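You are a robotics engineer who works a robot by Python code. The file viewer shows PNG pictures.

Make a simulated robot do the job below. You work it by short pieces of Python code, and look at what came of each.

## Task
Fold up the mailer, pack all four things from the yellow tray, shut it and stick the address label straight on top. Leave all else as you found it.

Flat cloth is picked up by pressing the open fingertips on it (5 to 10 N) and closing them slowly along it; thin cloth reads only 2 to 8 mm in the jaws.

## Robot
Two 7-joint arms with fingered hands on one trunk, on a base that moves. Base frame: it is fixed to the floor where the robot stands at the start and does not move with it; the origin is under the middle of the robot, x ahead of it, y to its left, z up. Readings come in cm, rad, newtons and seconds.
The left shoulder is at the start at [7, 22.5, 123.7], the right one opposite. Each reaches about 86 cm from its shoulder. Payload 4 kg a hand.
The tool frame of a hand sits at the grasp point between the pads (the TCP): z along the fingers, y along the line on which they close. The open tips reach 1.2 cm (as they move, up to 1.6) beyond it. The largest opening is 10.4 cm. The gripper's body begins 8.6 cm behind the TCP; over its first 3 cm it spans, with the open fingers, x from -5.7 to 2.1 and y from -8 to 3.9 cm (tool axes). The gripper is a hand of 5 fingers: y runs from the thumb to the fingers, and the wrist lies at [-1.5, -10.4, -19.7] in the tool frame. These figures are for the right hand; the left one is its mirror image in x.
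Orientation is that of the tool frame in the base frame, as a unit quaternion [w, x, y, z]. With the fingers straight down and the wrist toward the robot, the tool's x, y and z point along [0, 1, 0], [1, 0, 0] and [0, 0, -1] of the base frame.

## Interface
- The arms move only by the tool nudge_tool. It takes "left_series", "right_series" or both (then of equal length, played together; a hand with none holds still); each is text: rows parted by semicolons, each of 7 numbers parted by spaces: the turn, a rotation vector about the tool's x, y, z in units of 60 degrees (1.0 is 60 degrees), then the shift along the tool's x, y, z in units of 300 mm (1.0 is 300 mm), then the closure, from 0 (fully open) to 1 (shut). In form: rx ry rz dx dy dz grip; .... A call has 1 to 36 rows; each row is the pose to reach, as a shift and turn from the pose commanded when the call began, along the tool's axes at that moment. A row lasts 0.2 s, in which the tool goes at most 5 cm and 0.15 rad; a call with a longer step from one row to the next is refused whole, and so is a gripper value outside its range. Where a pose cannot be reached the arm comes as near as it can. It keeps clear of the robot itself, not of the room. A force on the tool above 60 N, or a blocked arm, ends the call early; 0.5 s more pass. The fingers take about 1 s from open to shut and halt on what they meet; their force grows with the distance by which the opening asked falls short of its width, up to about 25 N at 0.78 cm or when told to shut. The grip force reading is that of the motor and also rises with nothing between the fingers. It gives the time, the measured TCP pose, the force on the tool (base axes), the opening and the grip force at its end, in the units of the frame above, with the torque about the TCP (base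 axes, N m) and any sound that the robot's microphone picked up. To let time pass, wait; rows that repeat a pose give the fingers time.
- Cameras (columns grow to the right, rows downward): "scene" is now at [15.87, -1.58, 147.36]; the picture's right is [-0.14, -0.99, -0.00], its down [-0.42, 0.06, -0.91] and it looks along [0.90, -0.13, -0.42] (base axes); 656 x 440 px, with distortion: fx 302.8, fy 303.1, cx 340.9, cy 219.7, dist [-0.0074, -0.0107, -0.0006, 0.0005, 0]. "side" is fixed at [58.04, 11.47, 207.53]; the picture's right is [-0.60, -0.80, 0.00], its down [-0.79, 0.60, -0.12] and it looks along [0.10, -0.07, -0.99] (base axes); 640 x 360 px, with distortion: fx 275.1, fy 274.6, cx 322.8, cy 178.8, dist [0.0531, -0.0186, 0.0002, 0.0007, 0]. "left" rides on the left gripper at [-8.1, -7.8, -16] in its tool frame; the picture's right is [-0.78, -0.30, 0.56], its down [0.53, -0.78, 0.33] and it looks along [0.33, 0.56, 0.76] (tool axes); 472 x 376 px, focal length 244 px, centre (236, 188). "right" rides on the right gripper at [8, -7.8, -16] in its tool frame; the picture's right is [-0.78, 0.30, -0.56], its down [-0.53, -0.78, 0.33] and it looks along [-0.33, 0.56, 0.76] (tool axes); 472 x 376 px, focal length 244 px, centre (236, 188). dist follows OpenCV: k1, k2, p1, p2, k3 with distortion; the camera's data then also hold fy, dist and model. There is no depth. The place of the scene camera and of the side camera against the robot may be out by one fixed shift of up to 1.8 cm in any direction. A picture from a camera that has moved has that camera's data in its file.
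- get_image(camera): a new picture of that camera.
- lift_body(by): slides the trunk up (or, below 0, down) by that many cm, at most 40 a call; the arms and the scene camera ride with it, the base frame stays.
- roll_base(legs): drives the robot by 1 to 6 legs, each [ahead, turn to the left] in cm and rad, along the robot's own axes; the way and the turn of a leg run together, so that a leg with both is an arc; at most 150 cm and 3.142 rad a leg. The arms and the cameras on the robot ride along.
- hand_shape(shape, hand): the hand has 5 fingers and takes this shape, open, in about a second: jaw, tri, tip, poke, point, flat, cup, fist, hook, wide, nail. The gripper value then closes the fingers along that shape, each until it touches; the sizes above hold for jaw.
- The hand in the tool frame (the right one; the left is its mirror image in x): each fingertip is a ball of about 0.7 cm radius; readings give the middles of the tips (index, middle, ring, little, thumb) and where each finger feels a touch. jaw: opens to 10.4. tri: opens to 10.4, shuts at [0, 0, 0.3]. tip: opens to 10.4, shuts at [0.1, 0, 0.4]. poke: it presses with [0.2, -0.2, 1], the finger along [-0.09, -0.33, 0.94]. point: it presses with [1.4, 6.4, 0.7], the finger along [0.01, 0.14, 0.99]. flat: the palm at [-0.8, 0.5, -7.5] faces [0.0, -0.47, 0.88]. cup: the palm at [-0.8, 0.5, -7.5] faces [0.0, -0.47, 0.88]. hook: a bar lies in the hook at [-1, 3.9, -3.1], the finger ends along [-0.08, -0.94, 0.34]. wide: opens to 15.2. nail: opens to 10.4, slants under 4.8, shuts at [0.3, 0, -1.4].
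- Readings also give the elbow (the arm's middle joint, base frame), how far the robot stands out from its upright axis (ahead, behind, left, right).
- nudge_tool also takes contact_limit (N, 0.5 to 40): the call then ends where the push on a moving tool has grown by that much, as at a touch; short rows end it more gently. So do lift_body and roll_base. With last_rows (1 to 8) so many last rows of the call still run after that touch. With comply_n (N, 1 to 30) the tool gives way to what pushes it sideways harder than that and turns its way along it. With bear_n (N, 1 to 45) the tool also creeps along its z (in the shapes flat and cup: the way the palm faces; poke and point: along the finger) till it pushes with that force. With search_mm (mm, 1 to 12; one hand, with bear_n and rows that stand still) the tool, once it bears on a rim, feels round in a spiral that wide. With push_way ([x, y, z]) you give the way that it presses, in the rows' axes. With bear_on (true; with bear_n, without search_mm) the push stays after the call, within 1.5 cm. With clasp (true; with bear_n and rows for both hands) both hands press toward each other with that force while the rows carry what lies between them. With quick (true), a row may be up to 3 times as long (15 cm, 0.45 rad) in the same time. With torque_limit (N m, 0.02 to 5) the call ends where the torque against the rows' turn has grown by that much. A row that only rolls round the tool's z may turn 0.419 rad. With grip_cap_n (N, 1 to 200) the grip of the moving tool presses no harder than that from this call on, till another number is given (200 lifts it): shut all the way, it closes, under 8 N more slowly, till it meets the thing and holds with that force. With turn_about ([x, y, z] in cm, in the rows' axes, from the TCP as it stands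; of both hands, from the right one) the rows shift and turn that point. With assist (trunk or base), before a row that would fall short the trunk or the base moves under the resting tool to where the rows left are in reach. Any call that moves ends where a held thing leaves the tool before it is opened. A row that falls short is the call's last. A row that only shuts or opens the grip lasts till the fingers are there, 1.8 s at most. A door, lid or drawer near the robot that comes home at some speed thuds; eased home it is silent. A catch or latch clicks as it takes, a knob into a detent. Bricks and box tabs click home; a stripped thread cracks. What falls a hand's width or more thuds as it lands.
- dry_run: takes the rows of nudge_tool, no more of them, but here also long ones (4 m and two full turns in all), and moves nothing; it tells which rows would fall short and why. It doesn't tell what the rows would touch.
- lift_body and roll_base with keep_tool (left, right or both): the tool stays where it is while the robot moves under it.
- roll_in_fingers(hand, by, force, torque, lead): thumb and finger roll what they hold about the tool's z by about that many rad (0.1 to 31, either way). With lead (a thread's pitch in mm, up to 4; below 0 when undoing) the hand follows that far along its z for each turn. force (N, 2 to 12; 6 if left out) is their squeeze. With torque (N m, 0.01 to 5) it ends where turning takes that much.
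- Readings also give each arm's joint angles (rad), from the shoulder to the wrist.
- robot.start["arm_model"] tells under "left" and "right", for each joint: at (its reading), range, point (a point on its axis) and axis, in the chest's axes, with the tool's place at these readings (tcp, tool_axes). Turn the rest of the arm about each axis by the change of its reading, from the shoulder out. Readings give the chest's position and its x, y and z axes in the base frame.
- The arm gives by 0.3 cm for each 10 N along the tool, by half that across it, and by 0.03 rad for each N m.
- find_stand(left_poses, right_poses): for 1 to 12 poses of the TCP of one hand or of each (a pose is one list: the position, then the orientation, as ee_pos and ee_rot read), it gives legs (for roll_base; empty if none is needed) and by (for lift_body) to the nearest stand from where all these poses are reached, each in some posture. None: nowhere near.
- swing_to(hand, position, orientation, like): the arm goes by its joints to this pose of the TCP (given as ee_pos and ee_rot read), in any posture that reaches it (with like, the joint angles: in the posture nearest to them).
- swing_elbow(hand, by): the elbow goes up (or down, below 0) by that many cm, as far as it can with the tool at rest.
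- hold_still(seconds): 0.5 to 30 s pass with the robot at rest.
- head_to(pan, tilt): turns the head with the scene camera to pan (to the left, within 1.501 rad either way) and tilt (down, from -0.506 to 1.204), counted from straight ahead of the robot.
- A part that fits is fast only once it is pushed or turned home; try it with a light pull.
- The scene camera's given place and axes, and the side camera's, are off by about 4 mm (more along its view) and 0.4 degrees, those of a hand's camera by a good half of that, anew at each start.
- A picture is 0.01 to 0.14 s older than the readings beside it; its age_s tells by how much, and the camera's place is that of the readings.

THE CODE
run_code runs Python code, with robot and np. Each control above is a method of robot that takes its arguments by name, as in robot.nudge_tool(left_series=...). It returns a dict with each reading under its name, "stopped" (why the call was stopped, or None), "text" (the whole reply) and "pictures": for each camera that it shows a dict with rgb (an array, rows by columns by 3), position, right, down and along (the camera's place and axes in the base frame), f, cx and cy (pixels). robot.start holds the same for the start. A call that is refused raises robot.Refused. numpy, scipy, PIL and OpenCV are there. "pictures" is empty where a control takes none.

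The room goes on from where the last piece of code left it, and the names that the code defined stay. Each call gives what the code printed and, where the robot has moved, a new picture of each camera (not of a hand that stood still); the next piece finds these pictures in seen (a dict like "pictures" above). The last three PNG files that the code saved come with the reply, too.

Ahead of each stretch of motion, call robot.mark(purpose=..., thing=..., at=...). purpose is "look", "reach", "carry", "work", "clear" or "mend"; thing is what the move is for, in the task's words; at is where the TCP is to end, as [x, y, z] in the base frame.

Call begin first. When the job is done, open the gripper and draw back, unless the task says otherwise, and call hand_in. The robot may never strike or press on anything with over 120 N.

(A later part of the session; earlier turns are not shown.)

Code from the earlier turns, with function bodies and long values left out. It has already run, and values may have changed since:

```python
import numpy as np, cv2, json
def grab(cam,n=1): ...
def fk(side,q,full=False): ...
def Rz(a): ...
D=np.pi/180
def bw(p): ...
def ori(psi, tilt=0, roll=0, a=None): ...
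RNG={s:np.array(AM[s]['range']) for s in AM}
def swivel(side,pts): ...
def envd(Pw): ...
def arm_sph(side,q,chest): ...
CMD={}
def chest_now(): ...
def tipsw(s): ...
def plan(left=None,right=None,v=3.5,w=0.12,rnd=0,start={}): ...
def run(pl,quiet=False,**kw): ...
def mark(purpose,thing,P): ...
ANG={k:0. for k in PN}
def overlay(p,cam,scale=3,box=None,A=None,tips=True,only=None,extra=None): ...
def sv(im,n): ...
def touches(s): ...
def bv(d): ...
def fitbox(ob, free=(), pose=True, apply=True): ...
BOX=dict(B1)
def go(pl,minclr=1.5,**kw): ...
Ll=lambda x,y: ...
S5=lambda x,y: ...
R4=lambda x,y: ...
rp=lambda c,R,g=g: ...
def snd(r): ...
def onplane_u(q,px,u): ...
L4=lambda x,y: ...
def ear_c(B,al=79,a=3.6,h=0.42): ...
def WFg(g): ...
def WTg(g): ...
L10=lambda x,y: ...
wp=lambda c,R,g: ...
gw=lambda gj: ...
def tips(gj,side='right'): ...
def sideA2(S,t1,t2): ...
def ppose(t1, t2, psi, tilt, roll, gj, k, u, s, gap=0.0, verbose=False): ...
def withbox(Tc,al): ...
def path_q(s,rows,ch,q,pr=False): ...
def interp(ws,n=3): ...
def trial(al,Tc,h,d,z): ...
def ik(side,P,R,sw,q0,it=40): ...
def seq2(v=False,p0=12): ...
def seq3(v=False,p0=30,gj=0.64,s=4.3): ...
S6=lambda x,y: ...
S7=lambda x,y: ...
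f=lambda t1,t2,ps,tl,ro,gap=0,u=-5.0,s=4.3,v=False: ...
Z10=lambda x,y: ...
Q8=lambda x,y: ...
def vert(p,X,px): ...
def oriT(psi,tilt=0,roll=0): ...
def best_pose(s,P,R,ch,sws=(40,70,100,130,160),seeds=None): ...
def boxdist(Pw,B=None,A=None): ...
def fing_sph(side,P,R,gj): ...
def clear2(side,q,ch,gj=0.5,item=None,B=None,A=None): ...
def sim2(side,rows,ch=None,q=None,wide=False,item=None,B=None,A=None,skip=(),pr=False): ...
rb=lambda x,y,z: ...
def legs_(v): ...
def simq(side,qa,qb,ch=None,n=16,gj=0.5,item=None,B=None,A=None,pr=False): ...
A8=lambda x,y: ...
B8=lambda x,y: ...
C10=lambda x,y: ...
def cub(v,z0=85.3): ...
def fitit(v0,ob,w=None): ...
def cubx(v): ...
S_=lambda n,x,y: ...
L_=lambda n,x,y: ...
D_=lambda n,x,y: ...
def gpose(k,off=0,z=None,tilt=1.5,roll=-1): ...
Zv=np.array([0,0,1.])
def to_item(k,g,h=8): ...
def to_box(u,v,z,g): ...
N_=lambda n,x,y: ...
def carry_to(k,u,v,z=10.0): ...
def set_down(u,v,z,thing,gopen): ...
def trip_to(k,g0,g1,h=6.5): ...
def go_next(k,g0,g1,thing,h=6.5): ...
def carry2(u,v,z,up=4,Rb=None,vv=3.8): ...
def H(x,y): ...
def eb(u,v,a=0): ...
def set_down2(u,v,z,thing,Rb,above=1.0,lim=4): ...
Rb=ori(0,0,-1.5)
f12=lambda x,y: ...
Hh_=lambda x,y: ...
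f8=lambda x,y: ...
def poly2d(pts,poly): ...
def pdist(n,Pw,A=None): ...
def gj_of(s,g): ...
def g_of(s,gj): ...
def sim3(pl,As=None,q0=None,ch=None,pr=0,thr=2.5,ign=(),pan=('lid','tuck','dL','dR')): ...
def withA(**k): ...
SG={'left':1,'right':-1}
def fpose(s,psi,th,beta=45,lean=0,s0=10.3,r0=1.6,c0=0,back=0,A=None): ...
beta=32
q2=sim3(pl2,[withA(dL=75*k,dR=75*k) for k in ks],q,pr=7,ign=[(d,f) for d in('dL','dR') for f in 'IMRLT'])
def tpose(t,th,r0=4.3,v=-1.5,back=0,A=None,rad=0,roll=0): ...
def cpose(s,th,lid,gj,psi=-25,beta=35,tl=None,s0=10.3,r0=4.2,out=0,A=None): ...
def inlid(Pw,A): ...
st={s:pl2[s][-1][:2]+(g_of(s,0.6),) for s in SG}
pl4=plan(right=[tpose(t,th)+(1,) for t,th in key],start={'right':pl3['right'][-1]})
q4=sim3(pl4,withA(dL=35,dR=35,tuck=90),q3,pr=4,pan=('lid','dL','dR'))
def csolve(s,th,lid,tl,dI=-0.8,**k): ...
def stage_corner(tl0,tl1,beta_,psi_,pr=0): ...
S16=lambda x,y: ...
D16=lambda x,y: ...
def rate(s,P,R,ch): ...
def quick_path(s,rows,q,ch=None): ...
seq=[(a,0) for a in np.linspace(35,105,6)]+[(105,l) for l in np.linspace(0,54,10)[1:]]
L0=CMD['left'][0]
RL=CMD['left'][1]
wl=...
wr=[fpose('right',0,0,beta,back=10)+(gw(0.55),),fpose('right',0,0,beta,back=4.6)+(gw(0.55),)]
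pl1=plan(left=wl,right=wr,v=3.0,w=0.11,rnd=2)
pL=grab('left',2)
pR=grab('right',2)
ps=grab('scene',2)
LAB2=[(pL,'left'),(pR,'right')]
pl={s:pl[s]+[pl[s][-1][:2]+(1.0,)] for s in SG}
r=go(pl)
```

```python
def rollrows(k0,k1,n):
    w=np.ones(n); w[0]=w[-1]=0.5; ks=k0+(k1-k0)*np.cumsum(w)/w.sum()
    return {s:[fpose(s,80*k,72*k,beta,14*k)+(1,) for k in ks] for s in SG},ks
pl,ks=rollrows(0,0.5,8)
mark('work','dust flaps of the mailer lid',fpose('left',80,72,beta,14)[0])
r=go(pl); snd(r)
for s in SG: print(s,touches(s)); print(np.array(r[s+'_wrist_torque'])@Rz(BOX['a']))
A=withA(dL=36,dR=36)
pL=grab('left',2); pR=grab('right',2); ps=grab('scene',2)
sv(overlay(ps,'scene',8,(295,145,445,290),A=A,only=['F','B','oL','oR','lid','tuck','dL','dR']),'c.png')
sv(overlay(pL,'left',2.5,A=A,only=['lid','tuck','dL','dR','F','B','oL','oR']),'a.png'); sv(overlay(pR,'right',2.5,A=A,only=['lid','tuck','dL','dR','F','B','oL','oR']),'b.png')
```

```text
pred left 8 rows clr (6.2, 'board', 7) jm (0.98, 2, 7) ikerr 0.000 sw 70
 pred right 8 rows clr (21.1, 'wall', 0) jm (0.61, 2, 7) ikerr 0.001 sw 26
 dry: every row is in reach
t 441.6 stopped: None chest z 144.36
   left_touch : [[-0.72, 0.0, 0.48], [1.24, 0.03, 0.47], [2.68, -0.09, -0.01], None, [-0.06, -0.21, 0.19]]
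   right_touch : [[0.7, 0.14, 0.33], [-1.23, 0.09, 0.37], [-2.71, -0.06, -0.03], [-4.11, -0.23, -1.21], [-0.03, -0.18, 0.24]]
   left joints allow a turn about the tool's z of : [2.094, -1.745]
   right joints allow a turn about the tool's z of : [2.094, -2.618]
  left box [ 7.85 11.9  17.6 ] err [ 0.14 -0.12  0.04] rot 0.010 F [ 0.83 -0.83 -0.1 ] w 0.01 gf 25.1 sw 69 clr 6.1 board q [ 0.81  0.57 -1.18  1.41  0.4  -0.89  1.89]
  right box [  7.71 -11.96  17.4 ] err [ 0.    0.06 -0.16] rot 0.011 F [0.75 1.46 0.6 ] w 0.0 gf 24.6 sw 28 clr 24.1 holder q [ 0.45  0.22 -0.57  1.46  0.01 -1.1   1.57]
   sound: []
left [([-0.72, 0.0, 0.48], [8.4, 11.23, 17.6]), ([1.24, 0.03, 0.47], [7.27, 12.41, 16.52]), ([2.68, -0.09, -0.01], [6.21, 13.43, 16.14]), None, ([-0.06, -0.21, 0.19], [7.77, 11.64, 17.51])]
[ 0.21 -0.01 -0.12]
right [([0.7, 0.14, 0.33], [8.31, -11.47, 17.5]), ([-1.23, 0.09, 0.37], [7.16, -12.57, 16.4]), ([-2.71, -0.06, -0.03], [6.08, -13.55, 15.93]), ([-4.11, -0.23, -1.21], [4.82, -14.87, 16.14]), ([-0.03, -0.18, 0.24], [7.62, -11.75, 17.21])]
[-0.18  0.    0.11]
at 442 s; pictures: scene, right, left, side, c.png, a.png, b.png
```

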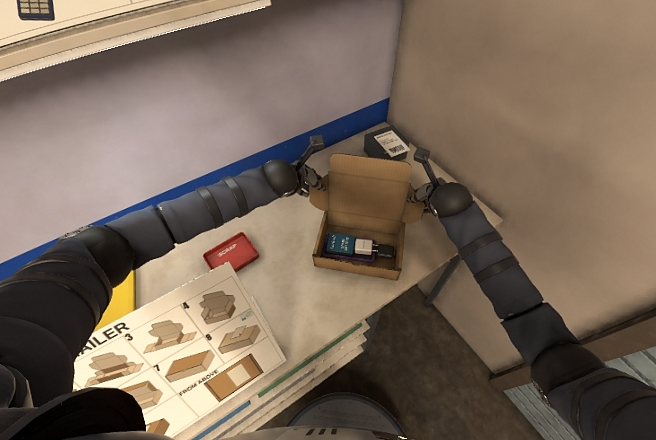

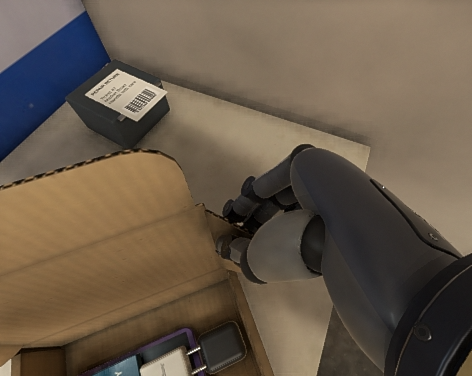

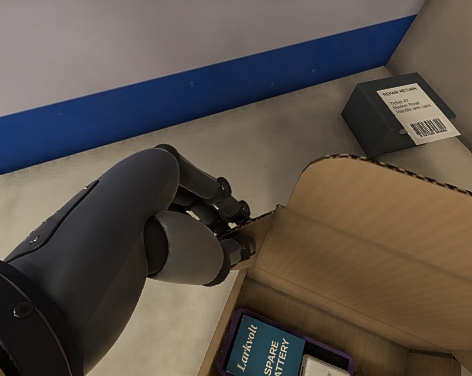

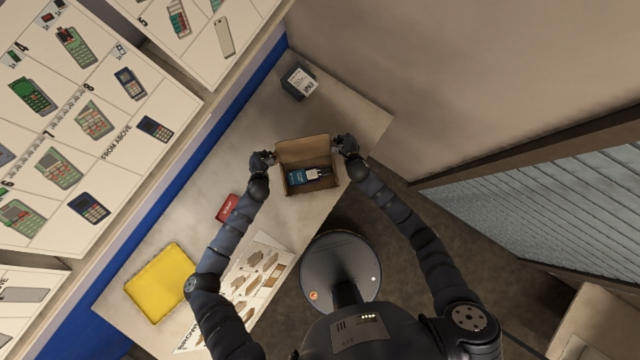

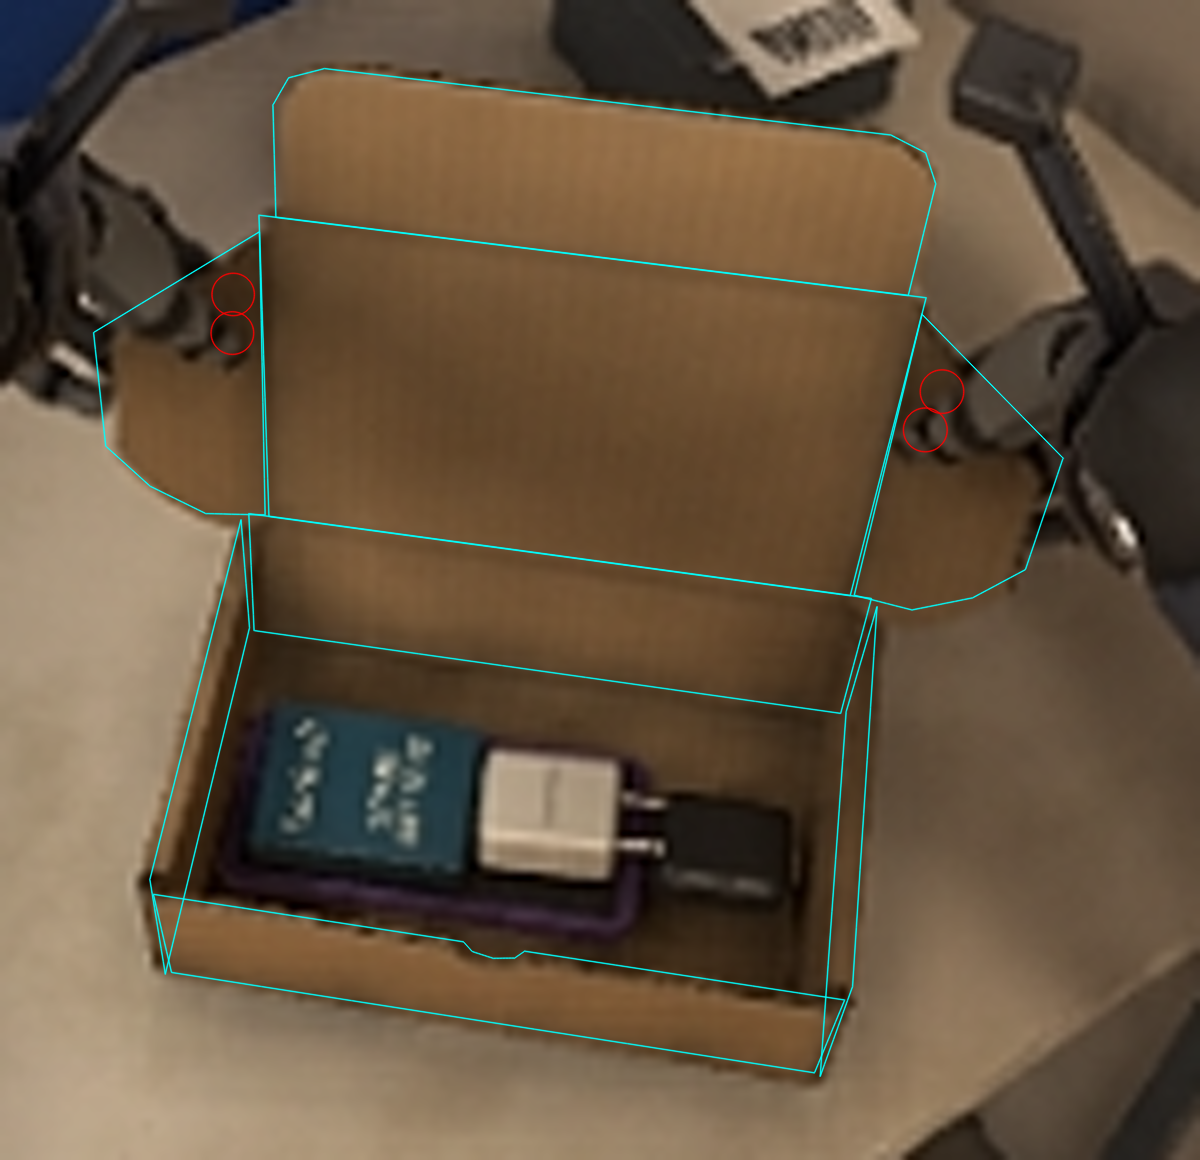

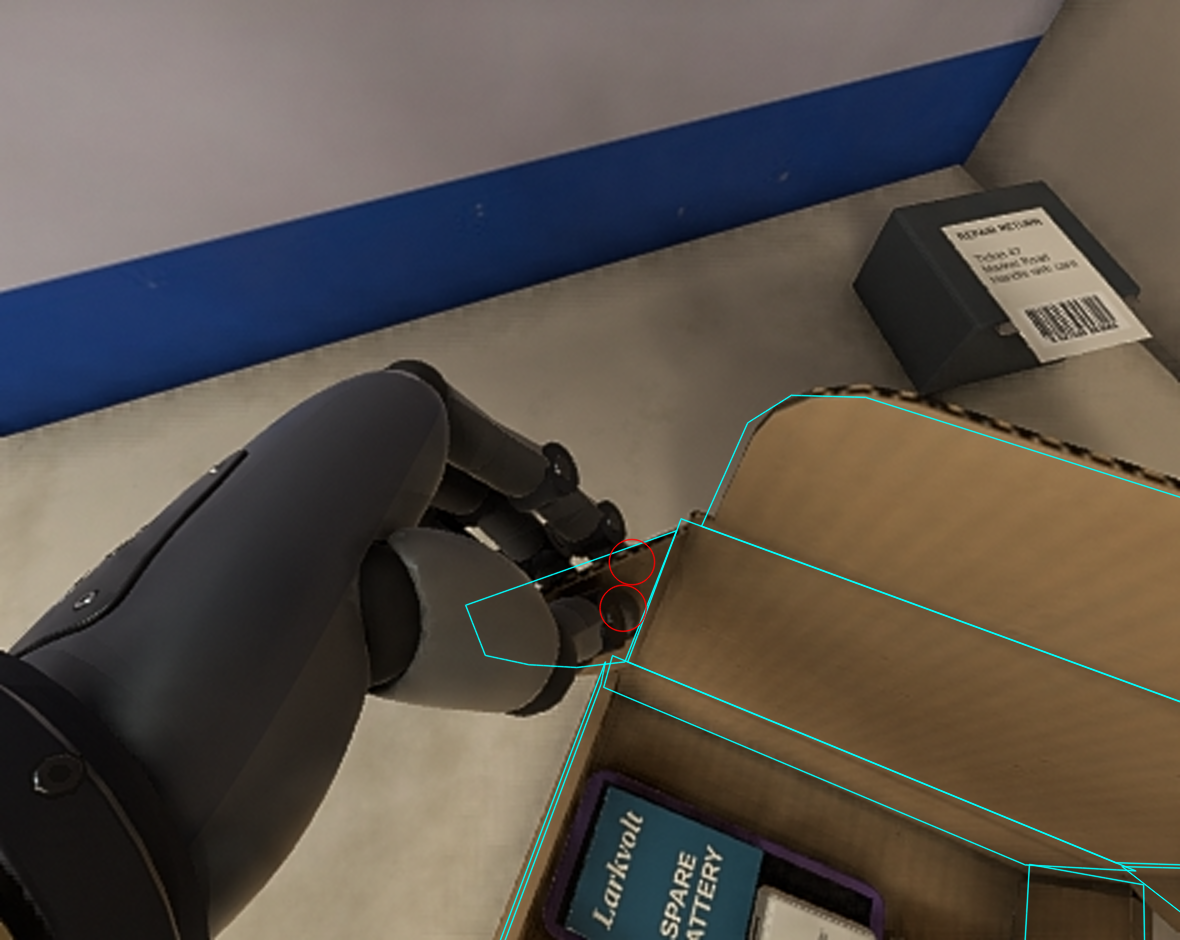

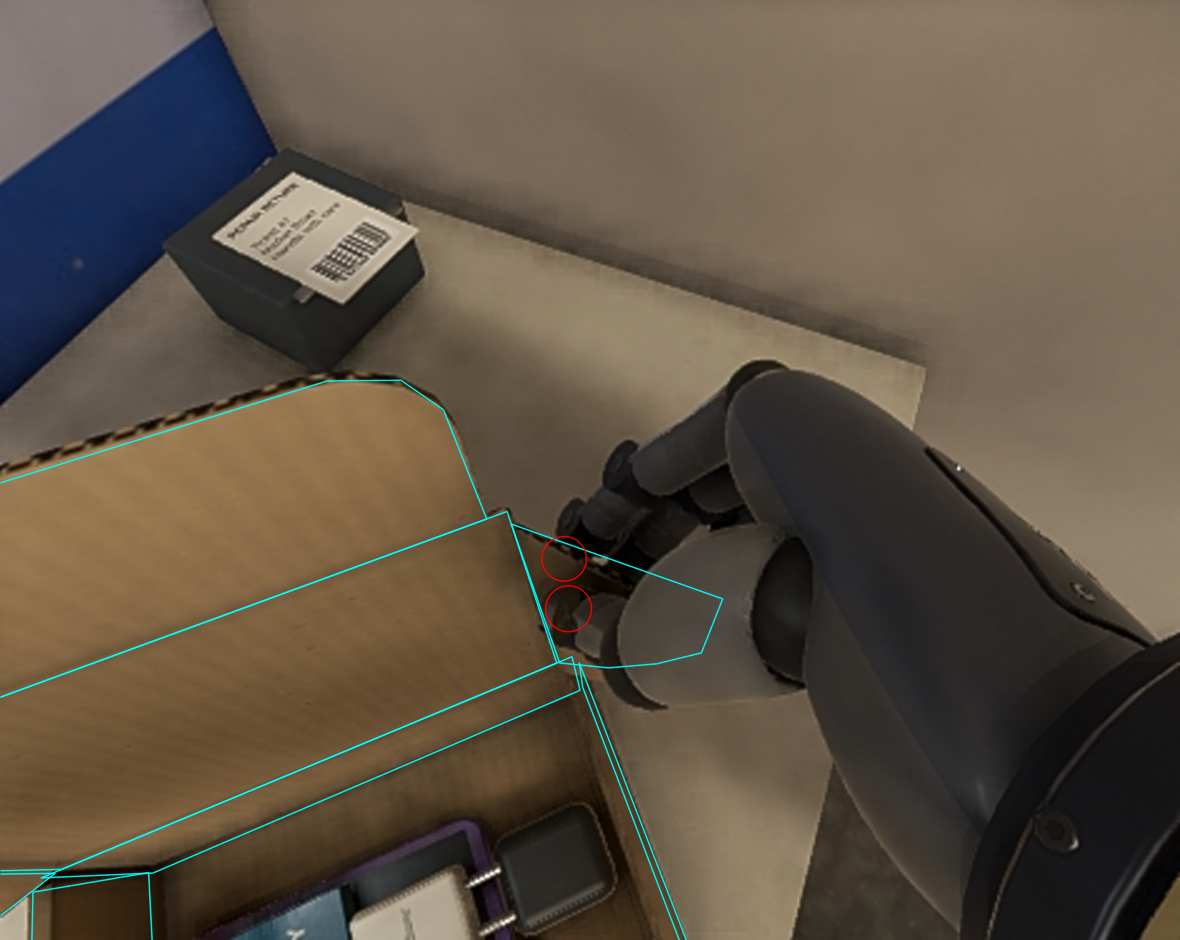

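```python
w=np.ones(8); w[0]=w[-1]=0.5; ks=0.5+0.5*np.cumsum(w)/w.sum()
pl={s:[fpose(s,80*k,36+(k-0.5)*86,beta,14*k)+(1,) for k in ks] for s in SG}
sim3(pl,[withA(dL=82*k,dR=82*k) for k in ks],ign=[(d,f) for d in('dL','dR') for f in 'IMRLT'])
r=go(pl); snd(r)
for s in SG: print(s,touches(s)); print(np.array(r[s+'_wrist_torque'])@Rz(BOX['a']))
A=withA(dL=82,dR=82)
pL=grab('left',2); pR=grab('right',2); ps=grab('scene',2)
sv(overlay(ps,'scene',8,(295,145,445,290),A=A,only=['F','B','oL','oR','lid','tuck','dL','dR']),'c.png')
sv(overlay(pL,'left',2.5,A=A,only=['lid','tuck','dL','dR','F','B','oL','oR']),'a.png'); sv(overlay(pR,'right',2.5,A=A,only=['lid','tuck','dL','dR','F','B','oL','oR']),'b.png')
```

```text
left 8 rows {'board': (4.9, 6, 'ua5'), 'lid': (0.5, 4, 'I'), 'tuck': (2.5, 7, 'Tip'), 'dL': (0.4, 7, 'Tip')} jm (0.54, 6, 7) e 0.001 dq 0.09 sw 54 [ 0.78  0.32 -1.05  1.34  0.21 -1.46  2.43]
right 8 rows {'lid': (0.5, 4, 'I'), 'tuck': (2.5, 7, 'Tip'), 'dR': (0.4, 7, 'Tip')} jm (0.32, 2, 7) e 0.001 dq 0.09 sw 10 [ 0.51 -0.08 -0.48  1.29 -0.39 -1.52  2.13]
 hand-hand (4.1, 7, 'fa6', 'fa6')
 pred left 8 rows clr (4.9, 'board', 6) jm (0.54, 6, 7) ikerr 0.001 sw 54
 pred right 8 rows clr (24.1, 'holder', 0) jm (0.32, 2, 7) ikerr 0.001 sw 10
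 dry: every row is in reach
t 443.5 stopped: None chest z 144.39
   left_touch : [[-0.82, -0.18, 0.22], [1.27, 0.07, 0.6], [2.69, 0.09, 0.08], None, [-0.17, -0.49, 0.14]]
   right_touch : [[0.35, 0.0, 0.36], [-0.98, 0.11, 0.42], [-2.76, 0.13, 0.16], [-4.18, -0.1, -1.11], [0.02, -0.26, 0.22]]
   left joints allow a turn about the tool's z of : [6.283, -1.745]
   right joints allow a turn about the tool's z of : [1.571, -6.283]
  left box [ 7.14 11.06 17.55] err [ 0.12  0.1  -0.07] rot 0.008 F [ 0.95 -2.98  0.3 ] w 0.01 gf 24.9 sw 55 clr 5.2 board q [ 0.8   0.32 -1.07  1.33  0.22 -1.46  2.44]
  right box [  7.11 -11.08  17.42] err [ 0.09 -0.12 -0.2 ] rot 0.015 F [0.29 0.8  0.7 ] w 0.05 gf 25.3 sw 19 clr 24.5 holder q [ 0.55 -0.01 -0.6   1.29 -0.29 -1.54  2.21]
   sound: []
left [([-0.82, -0.18, 0.22], [7.93, 10.79, 17.8]), ([1.27, 0.07, 0.6], [6.31, 10.99, 16.42]), ([2.69, 0.09, 0.08], [4.84, 11.22, 16.16]), None, ([-0.17, -0.49, 0.14], [7.27, 10.54, 17.63])]
[ 0.28 -0.06 -0.15]
right [([0.35, 0.0, 0.36], [7.57, -10.95, 17.29]), ([-0.98, 0.11, 0.42], [6.46, -11.1, 16.56]), ([-2.76, 0.13, 0.16], [4.79, -11.27, 15.91]), ([-4.18, -0.1, -1.11], [2.94, -11.49, 16.34]), ([0.02, -0.26, 0.22], [7.18, -10.76, 17.31])]
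[-0.28  0.    0.15]
at 443 s; pictures: scene, right, left, side, c.png, a.png, b.png
```

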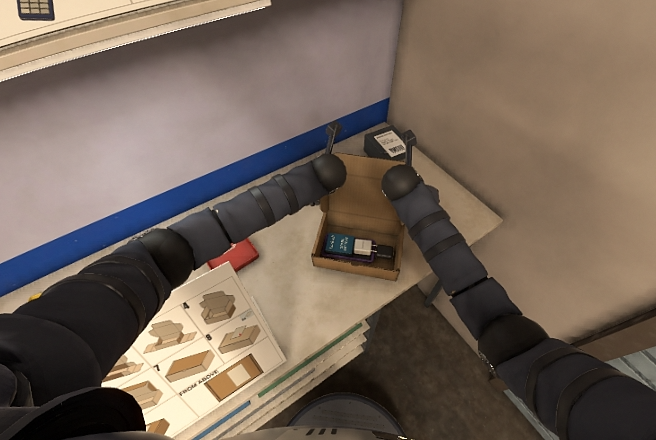

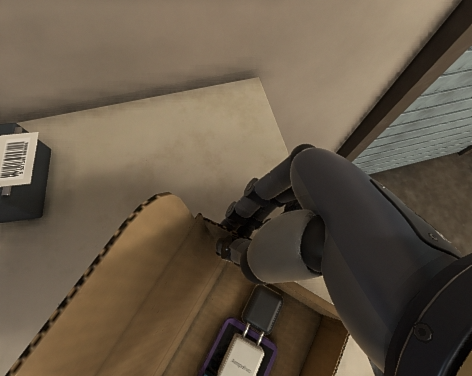

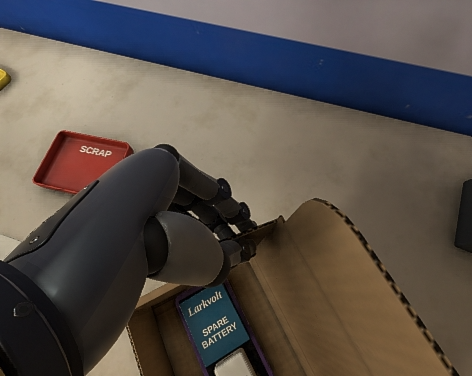

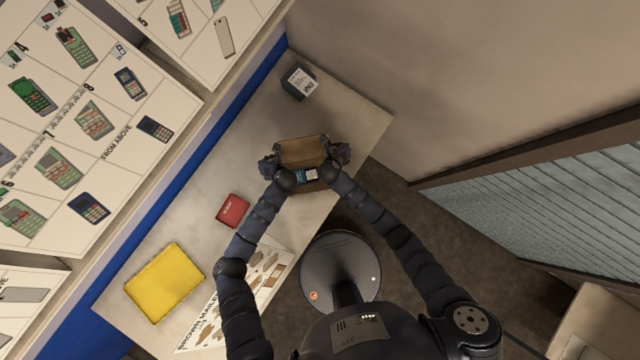

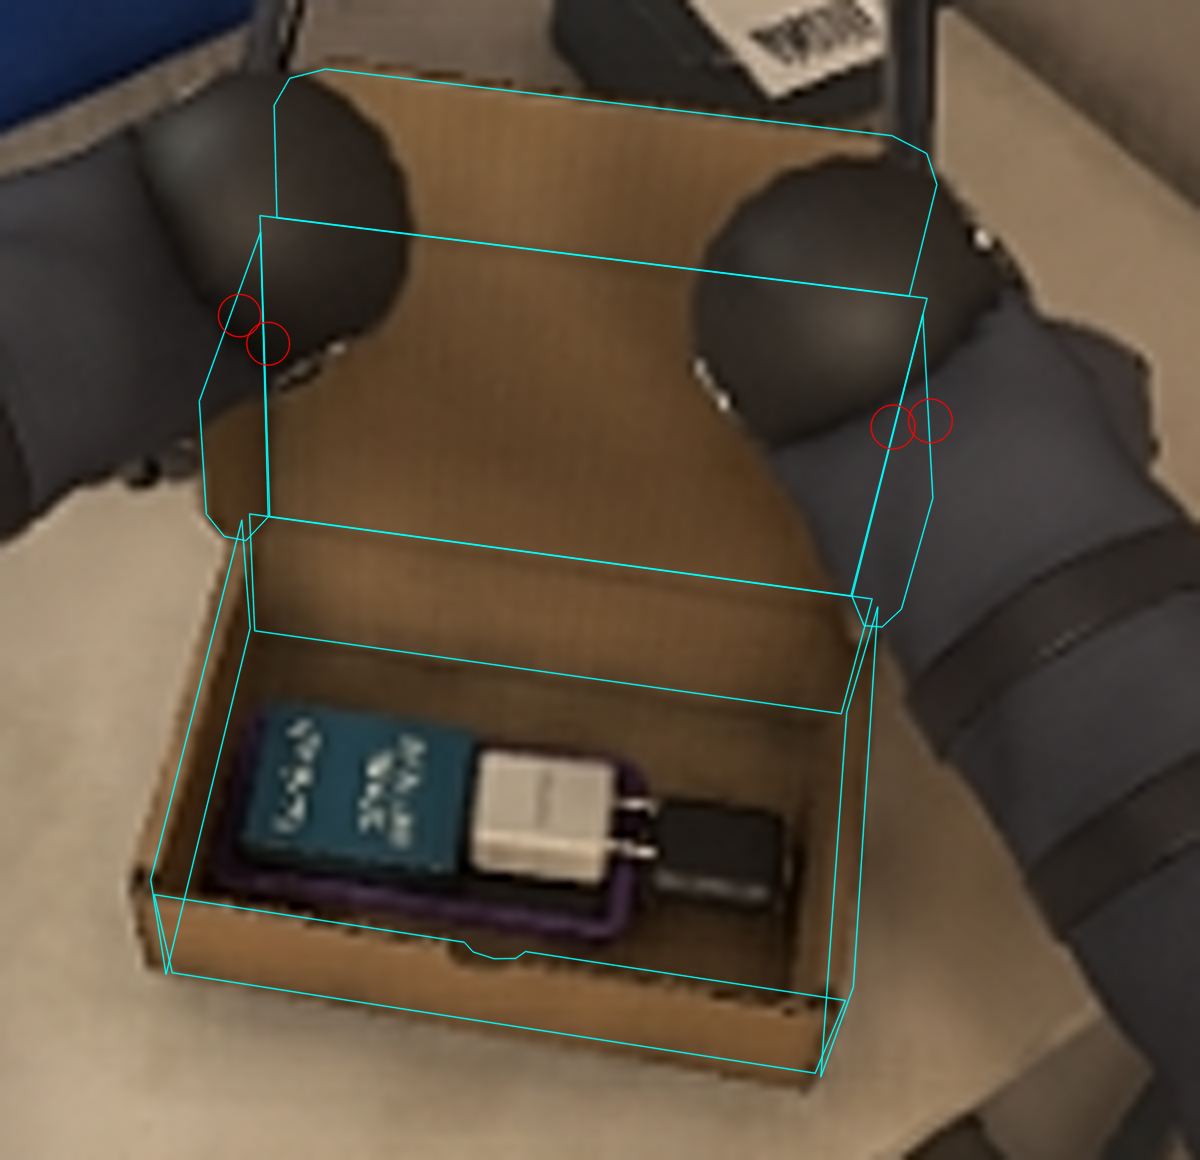

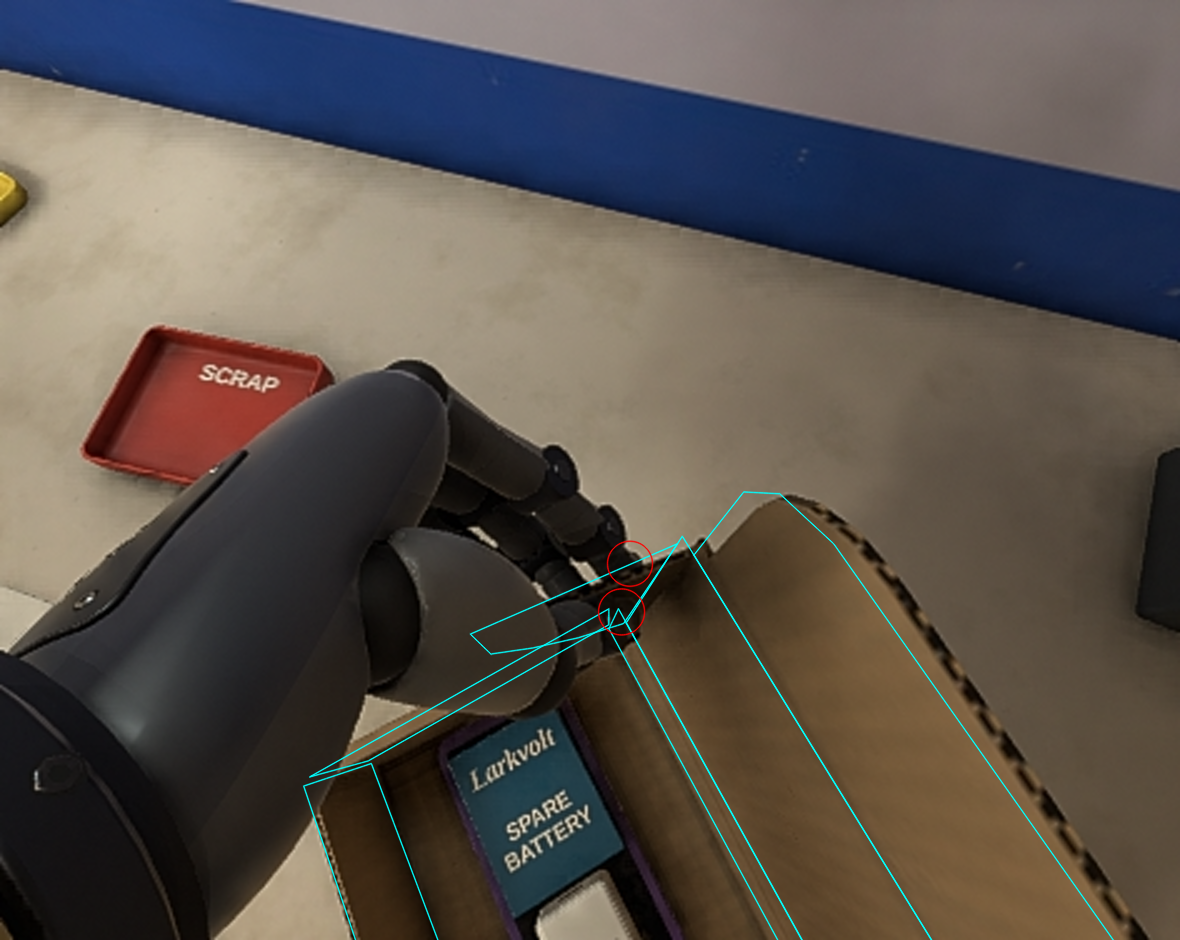

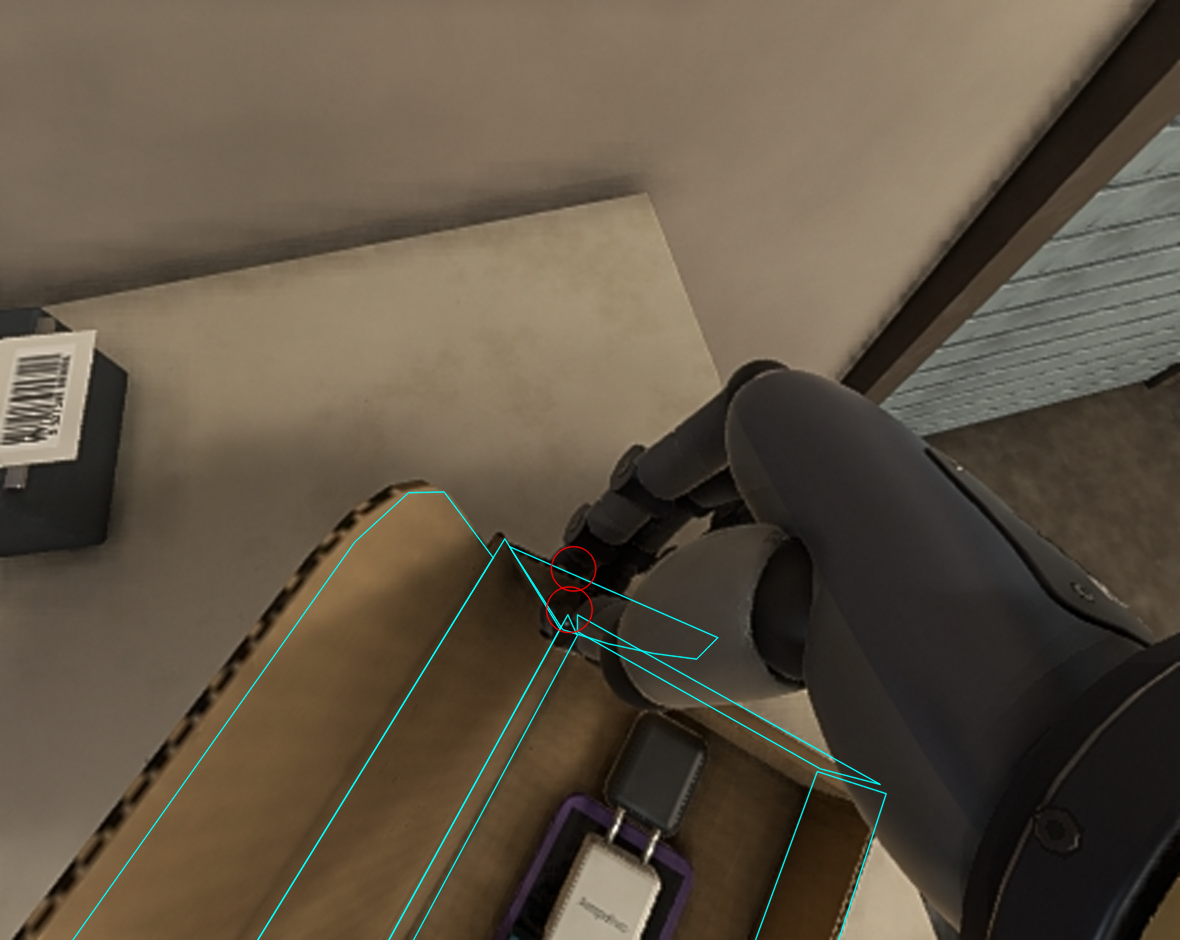

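```python
CK=dict(psi=-27,beta=22,s0=10.7,r0=4.0); TL=8
def prec(s,th=36,out=1.3,gj=0.42): return cpose(s,th,0,gj,tl=TL,out=out,**CK)+(g_of(s,gj),)
def hic(s): P,R,g=prec(s); return (P+bv([-1,SG[s]*3.0,4.5]),R,g)
wl=[fpose('left',76,76,beta,13,back=0.3)+(0.72,),fpose('left',55,52,beta,8,back=3)+(0.58,),fpose('left',35,38,beta,4,back=7.5)+(0.5,),hic('left')]
wr=[fpose('right',76,76,beta,13,back=0.3)+(gw(0.72),),fpose('right',55,52,beta,8,back=3)+(gw(0.58),),fpose('right',35,38,beta,4,back=8.5)+(gw(0.55),),(bw([5,-9.5,31]),ori(-8,10,10),gw(0.58)),tpose(10,0,back=4.6)+(gw(0.6),)]
pa=plan(left=wl[:3],right=wr[:3],v=2.5,w=0.11); pb_=plan(left=wl[3:],right=wr[3:],v=2.8,w=0.11,start={s:pa[s][-1] for s in SG},rnd=1.5)
# one flowing series
pl=plan(left=wl,right=wr,v=2.8,w=0.11,rnd=1.0)
n=len(pl['left']); As=[withA(dL=max(36,82-i*7),dR=max(36,82-i*7)) for i in range(n)]
q=sim3(pl,As,pr=3,ign=[(d,f) for d in('dL','dR') for f in 'IMRL'])
```

```text
l 0 [ 7.  11.  17.7] [ 0.79  0.33 -1.08  1.35  0.22 -1.45  2.43] sw 55 {'lid': (0.8, 'I'), 'dL': (0.2, 'T')}
   r 0 [  7.  -11.   17.7] [ 0.54  0.   -0.6   1.31 -0.27 -1.54  2.19] sw 19 {'lid': (0.9, 'I'), 'dR': (0.4, 'T')}
   l 3 [ 6.6 12.1 19.1] [ 0.79  0.47 -1.11  1.48  0.25 -1.31  2.26] sw 61 {'dL': (1.6, 'T')}
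   r 3 [  6.5 -12.2  19.2] [ 0.49  0.14 -0.63  1.48 -0.18 -1.44  1.99] sw 25 {'dR': (1.5, 'T')}
   l 6 [ 6.1 14.1 21.7] [ 0.82  0.64 -1.13  1.59  0.38 -1.09  1.99] sw 68 {}
   r 6 [  6.  -14.3  22. ] [ 0.48  0.31 -0.62  1.64  0.02 -1.33  1.73] sw 33 {}
   l 9 [ 6.4 15.8 23.7] [ 0.9   0.76 -1.18  1.58  0.61 -0.85  1.6 ] sw 75 {}
   r 9 [  5.6 -15.3  25.5] [ 0.53  0.43 -0.64  1.74  0.21 -1.29  1.48] sw 40 {}
   l 12 [ 7.7 16.  23.4] [ 1.01  0.76 -1.29  1.42  0.95 -0.63  1.09] sw 81 {}
   r 12 [  5.3 -12.3  28.3] [ 0.65  0.41 -0.76  1.76  0.19 -1.37  1.3 ] sw 43 {}
   l 15 [ 9.  16.2 23. ] [ 1.09  0.7  -1.36  1.21  1.49 -0.57  0.33] sw 83 {}
   r 15 [ 5.2 -9.  30.9] [ 0.78  0.36 -0.88  1.75  0.18 -1.43  1.12] sw 47 {}
   l 18 [10.3 16.4 22.7] [ 1.09  0.58 -1.25  0.94  1.79 -0.76 -0.32] sw 77 {}
   r 18 [ 8.1 -2.5 30.6] [ 0.92  0.16 -0.99  1.47  0.15 -1.42  1.02] sw 48 {}
   l 19 [10.5 16.4 22.6] [ 1.09  0.55 -1.23  0.89  1.82 -0.8  -0.41] sw 76 {}
   r 19 [ 8.6 -1.5 30.5] [ 0.94  0.13 -1.    1.42  0.15 -1.41  1.01] sw 48 {}
left 20 rows {'board': (5.1, 0, 'ua5'), 'lid': (0.8, 0, 'I'), 'tuck': (2.6, 0, 'Tip'), 'dL': (0.2, 0, 'T')} jm (0.56, 6, 0) e 0.001 dq 0.27 sw 76 [ 1.09  0.55 -1.23  0.89  1.82 -0.8  -0.41]
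right 20 rows {'lid': (0.9, 0, 'I'), 'tuck': (2.5, 17, 'M'), 'dR': (0.4, 0, 'T')} jm (0.4, 2, 0) e 0.001 dq 0.10 sw 48 [ 0.94  0.13 -1.    1.42  0.15 -1.41  1.01]
 hand-hand (4.7, 0, 'fa6', 'fa6')
at 443 s; pictures: none, as the robot has not moved
```

```python
mark('reach','tuck flap of the mailer lid',tpose(10,0)[0])
r=go(pl); snd(r)
A=withA(dL=38,dR=38)
pL=grab('left',2); pR=grab('right',2); ps=grab('scene',2)
sv(overlay(ps,'scene',8,(295,145,445,290),A=A,only=['F','B','oL','oR','lid','tuck','dL','dR']),'c.png')
sv(overlay(pL,'left',2.5,A=A,only=['lid','tuck','dL','dR','F','B','oL','oR']),'a.png'); sv(overlay(pR,'right',2.5,A=A,only=['lid','tuck','dL','dR','F','B','oL','oR']),'b.png')
```

```text
pred left 20 rows clr (5.1, 'board', 0) jm (0.56, 6, 0) ikerr 0.001 sw 76
 pred right 20 rows clr (16.8, 'shelf', 19) jm (0.4, 2, 0) ikerr 0.001 sw 48
 dry: every row is in reach
t 448.4 stopped: None chest z 144.41
   left joints allow a turn about the tool's z of : [0.349, -1.92]
   right joints allow a turn about the tool's z of : [1.222, -2.094]
  left box [10.58 16.33 22.57] err [ 0.08 -0.05 -0.03] rot 0.009 F [ 0.23  0.22 -0.2 ] w 5.89 gf 0.1 sw 73 clr 8.1 shelf q [ 1.07  0.54 -1.17  0.88  1.76 -0.84 -0.4 ]
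  right box [ 8.61 -1.46 30.18] err [ 0.05  0.04 -0.31] rot 0.006 F [0.37 0.39 0.7 ] w 4.27 gf 0.1 sw 50 clr 16.9 shelf q [ 0.95  0.14 -1.03  1.42  0.17 -1.41  1.03]
   sound: []
at 448 s; pictures: scene, right, left, side, c.png, a.png, b.png
```

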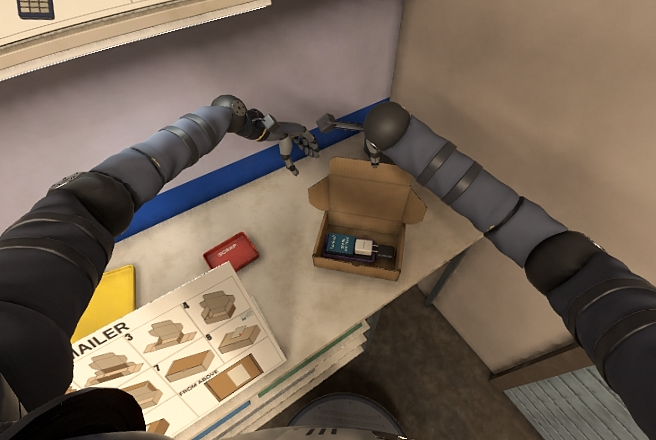

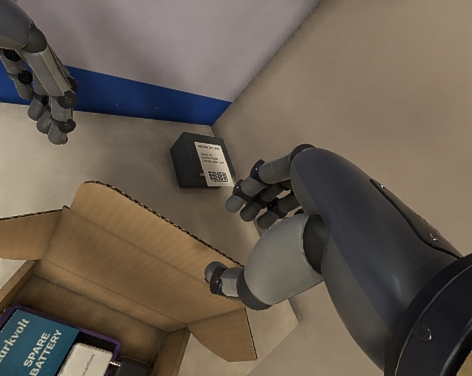

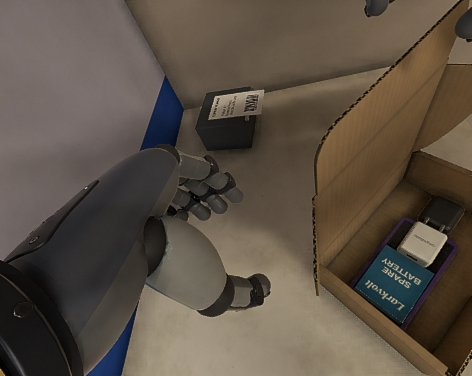

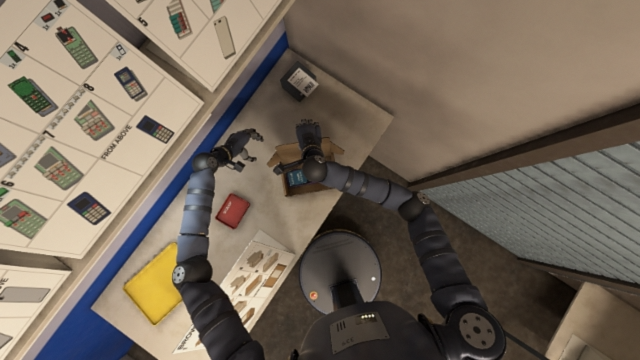

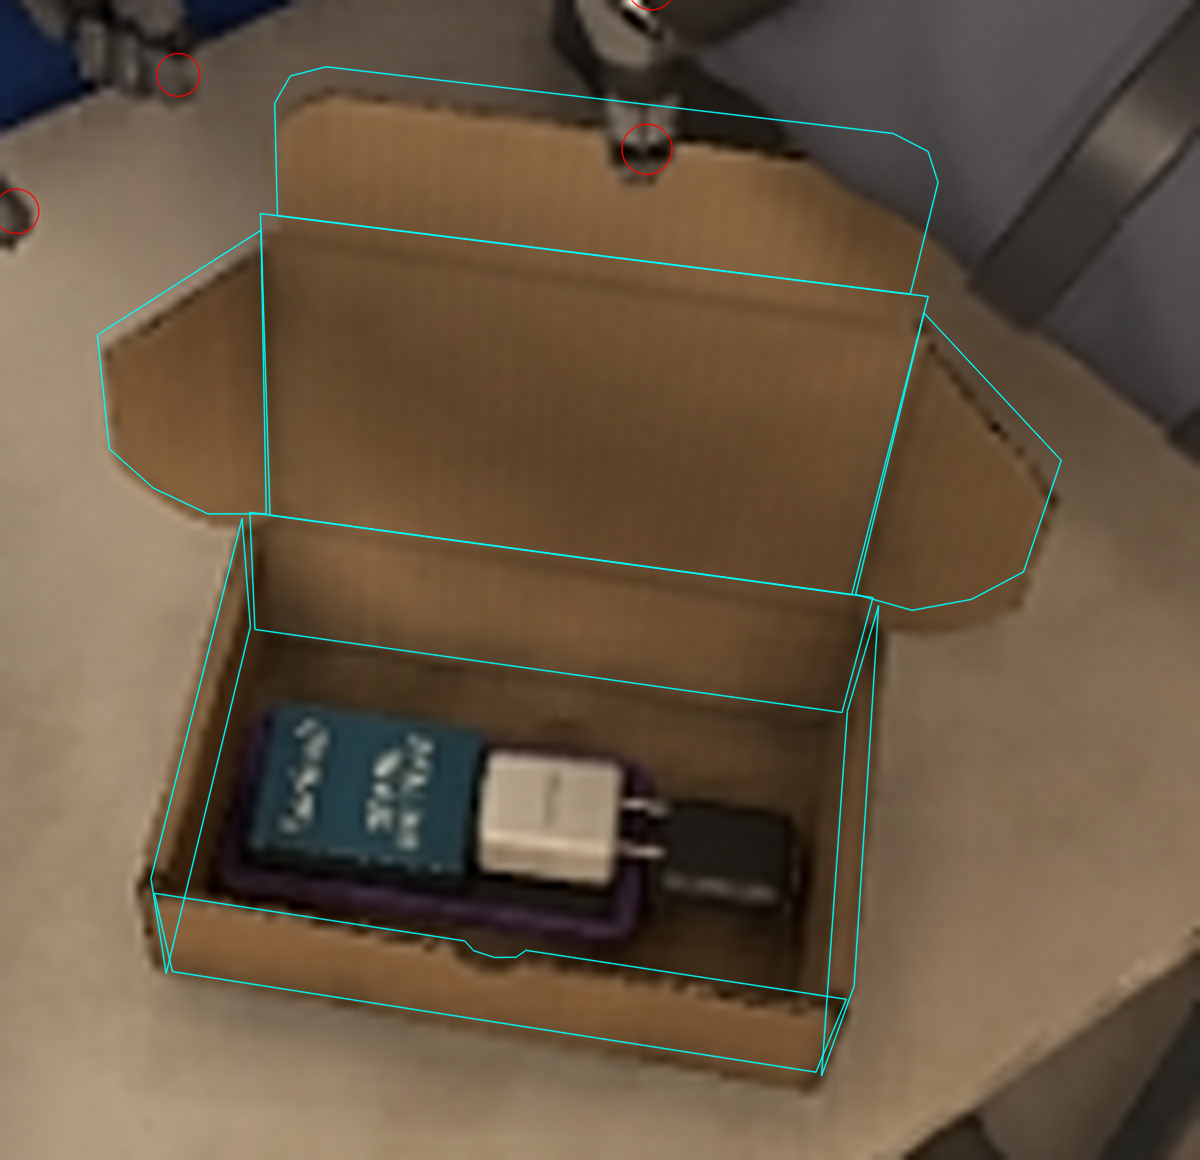

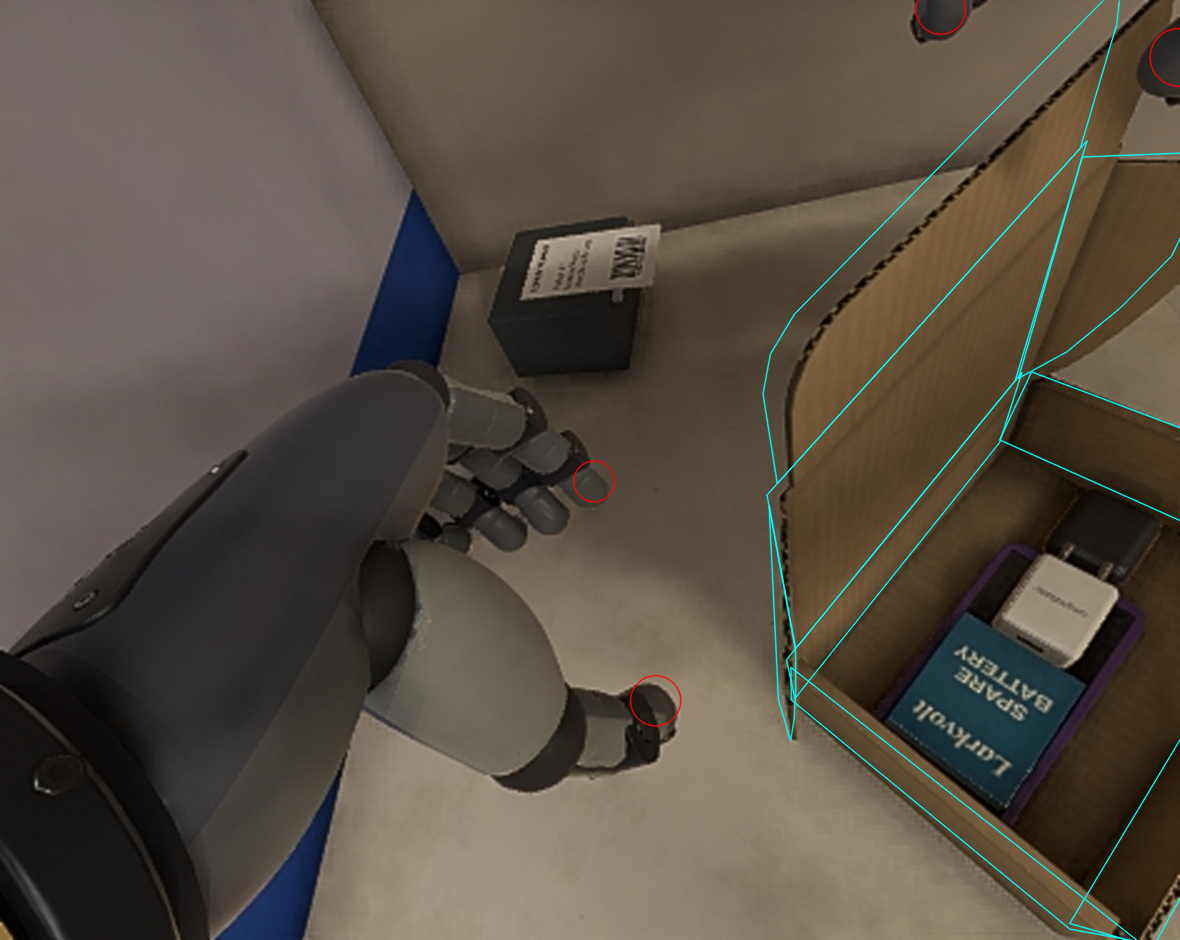

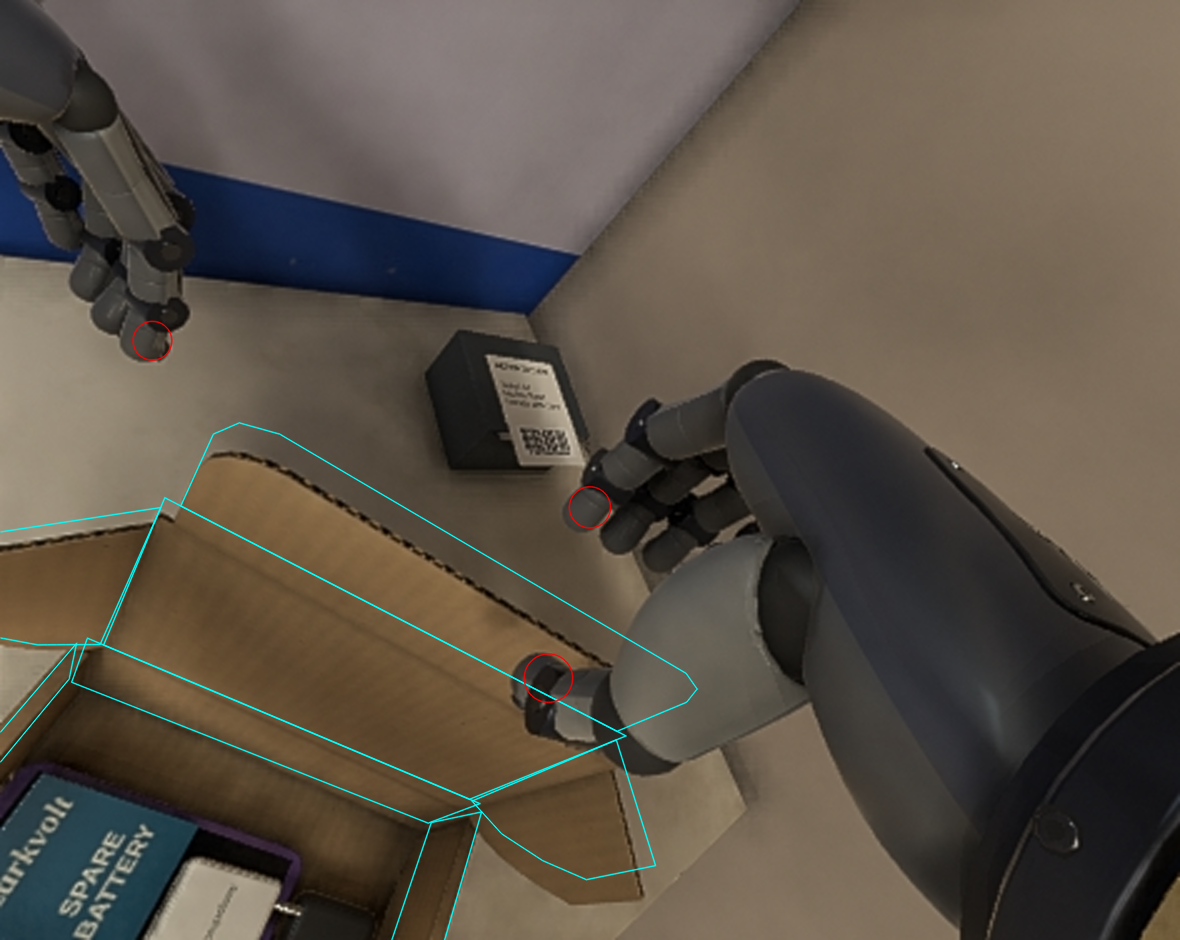

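```python
Hp=lambda x,y: np.array([(x+0.5)/2.5-0.5,(y+0.5)/2.5-0.5])
LAB2.append((pL,'left'))
ANG['dL']=38; ANG['dR']=38
ob=[(ps,'scene','base',(-7.4,11.5),A8(160,973)),(ps,'scene','base',(-7.4,-11.5),A8(815,1090)),(ps,'scene','F',(-14.2,11.3),A8(145,895)),(ps,'scene','F',(-14.2,-11.3),A8(843,1012)),
(ps,'scene','lid',(28.7,10.55),A8(262,232)),(ps,'scene','lid',(28.7,-10.55),A8(926,325)),(ps,'scene','dL',(26,16.45),A8(104,350)),(ps,'scene','dR',(26,-16.45),A8(1056,497)),
(pL,'left','lid',(28.7,10.55),Hp(781,492)),(pL,'left','B',(14.25,-11.3),Hp(1033,376)),
(pR,'right','lid',(28.7,10.55),Hp(163,514)),(pR,'right','dR',(26,-16.45),Hp(643,897)),(pR,'right','dR',(28,-10.55),Hp(612,771)),(pR,'right','lid',(14.25,-10.55),Hp(470,803)),(pR,'right','lid',(14.25,10.55),Hp(103,648))]
fitbox(ob,free=('B','lid','dL','dR'))
sv(overlay(ps,'scene',8,(295,145,445,290),only=['F','B','oL','oR','lid','tuck','dL','dR']),'c.png')
sv(overlay(pL,'left',2.5,only=['lid','tuck','dL','dR','F','B','oL','oR']),'a.png'); sv(overlay(pR,'right',2.5,only=['lid','tuck','dL','dR','F','B','oL','oR']),'b.png')
```

```text
centre [74.54  7.42] T [ 72.94 -17.06] ang T -45.41 shift [-0.44  0.01] {'B': np.float64(83.8), 'lid': np.float64(3.4), 'dL': np.float64(40.2), 'dR': np.float64(42.5)} res [[0.1, -0.2], [-0.2, -0.1], [0.4, -0.1], [-0.8, 0.6], [0.3, -0.7], [0.7, -0.3], [0.1, -0.1], [-0.8, -0.0], [1.0, 2.4], [-0.1, -0.4], [-0.5, -0.6], [0.6, 0.2], [0.7, -3.6], [-0.9, 2.7], [1.9, -0.3]]
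at 448 s; pictures: c.png, a.png, b.png
```

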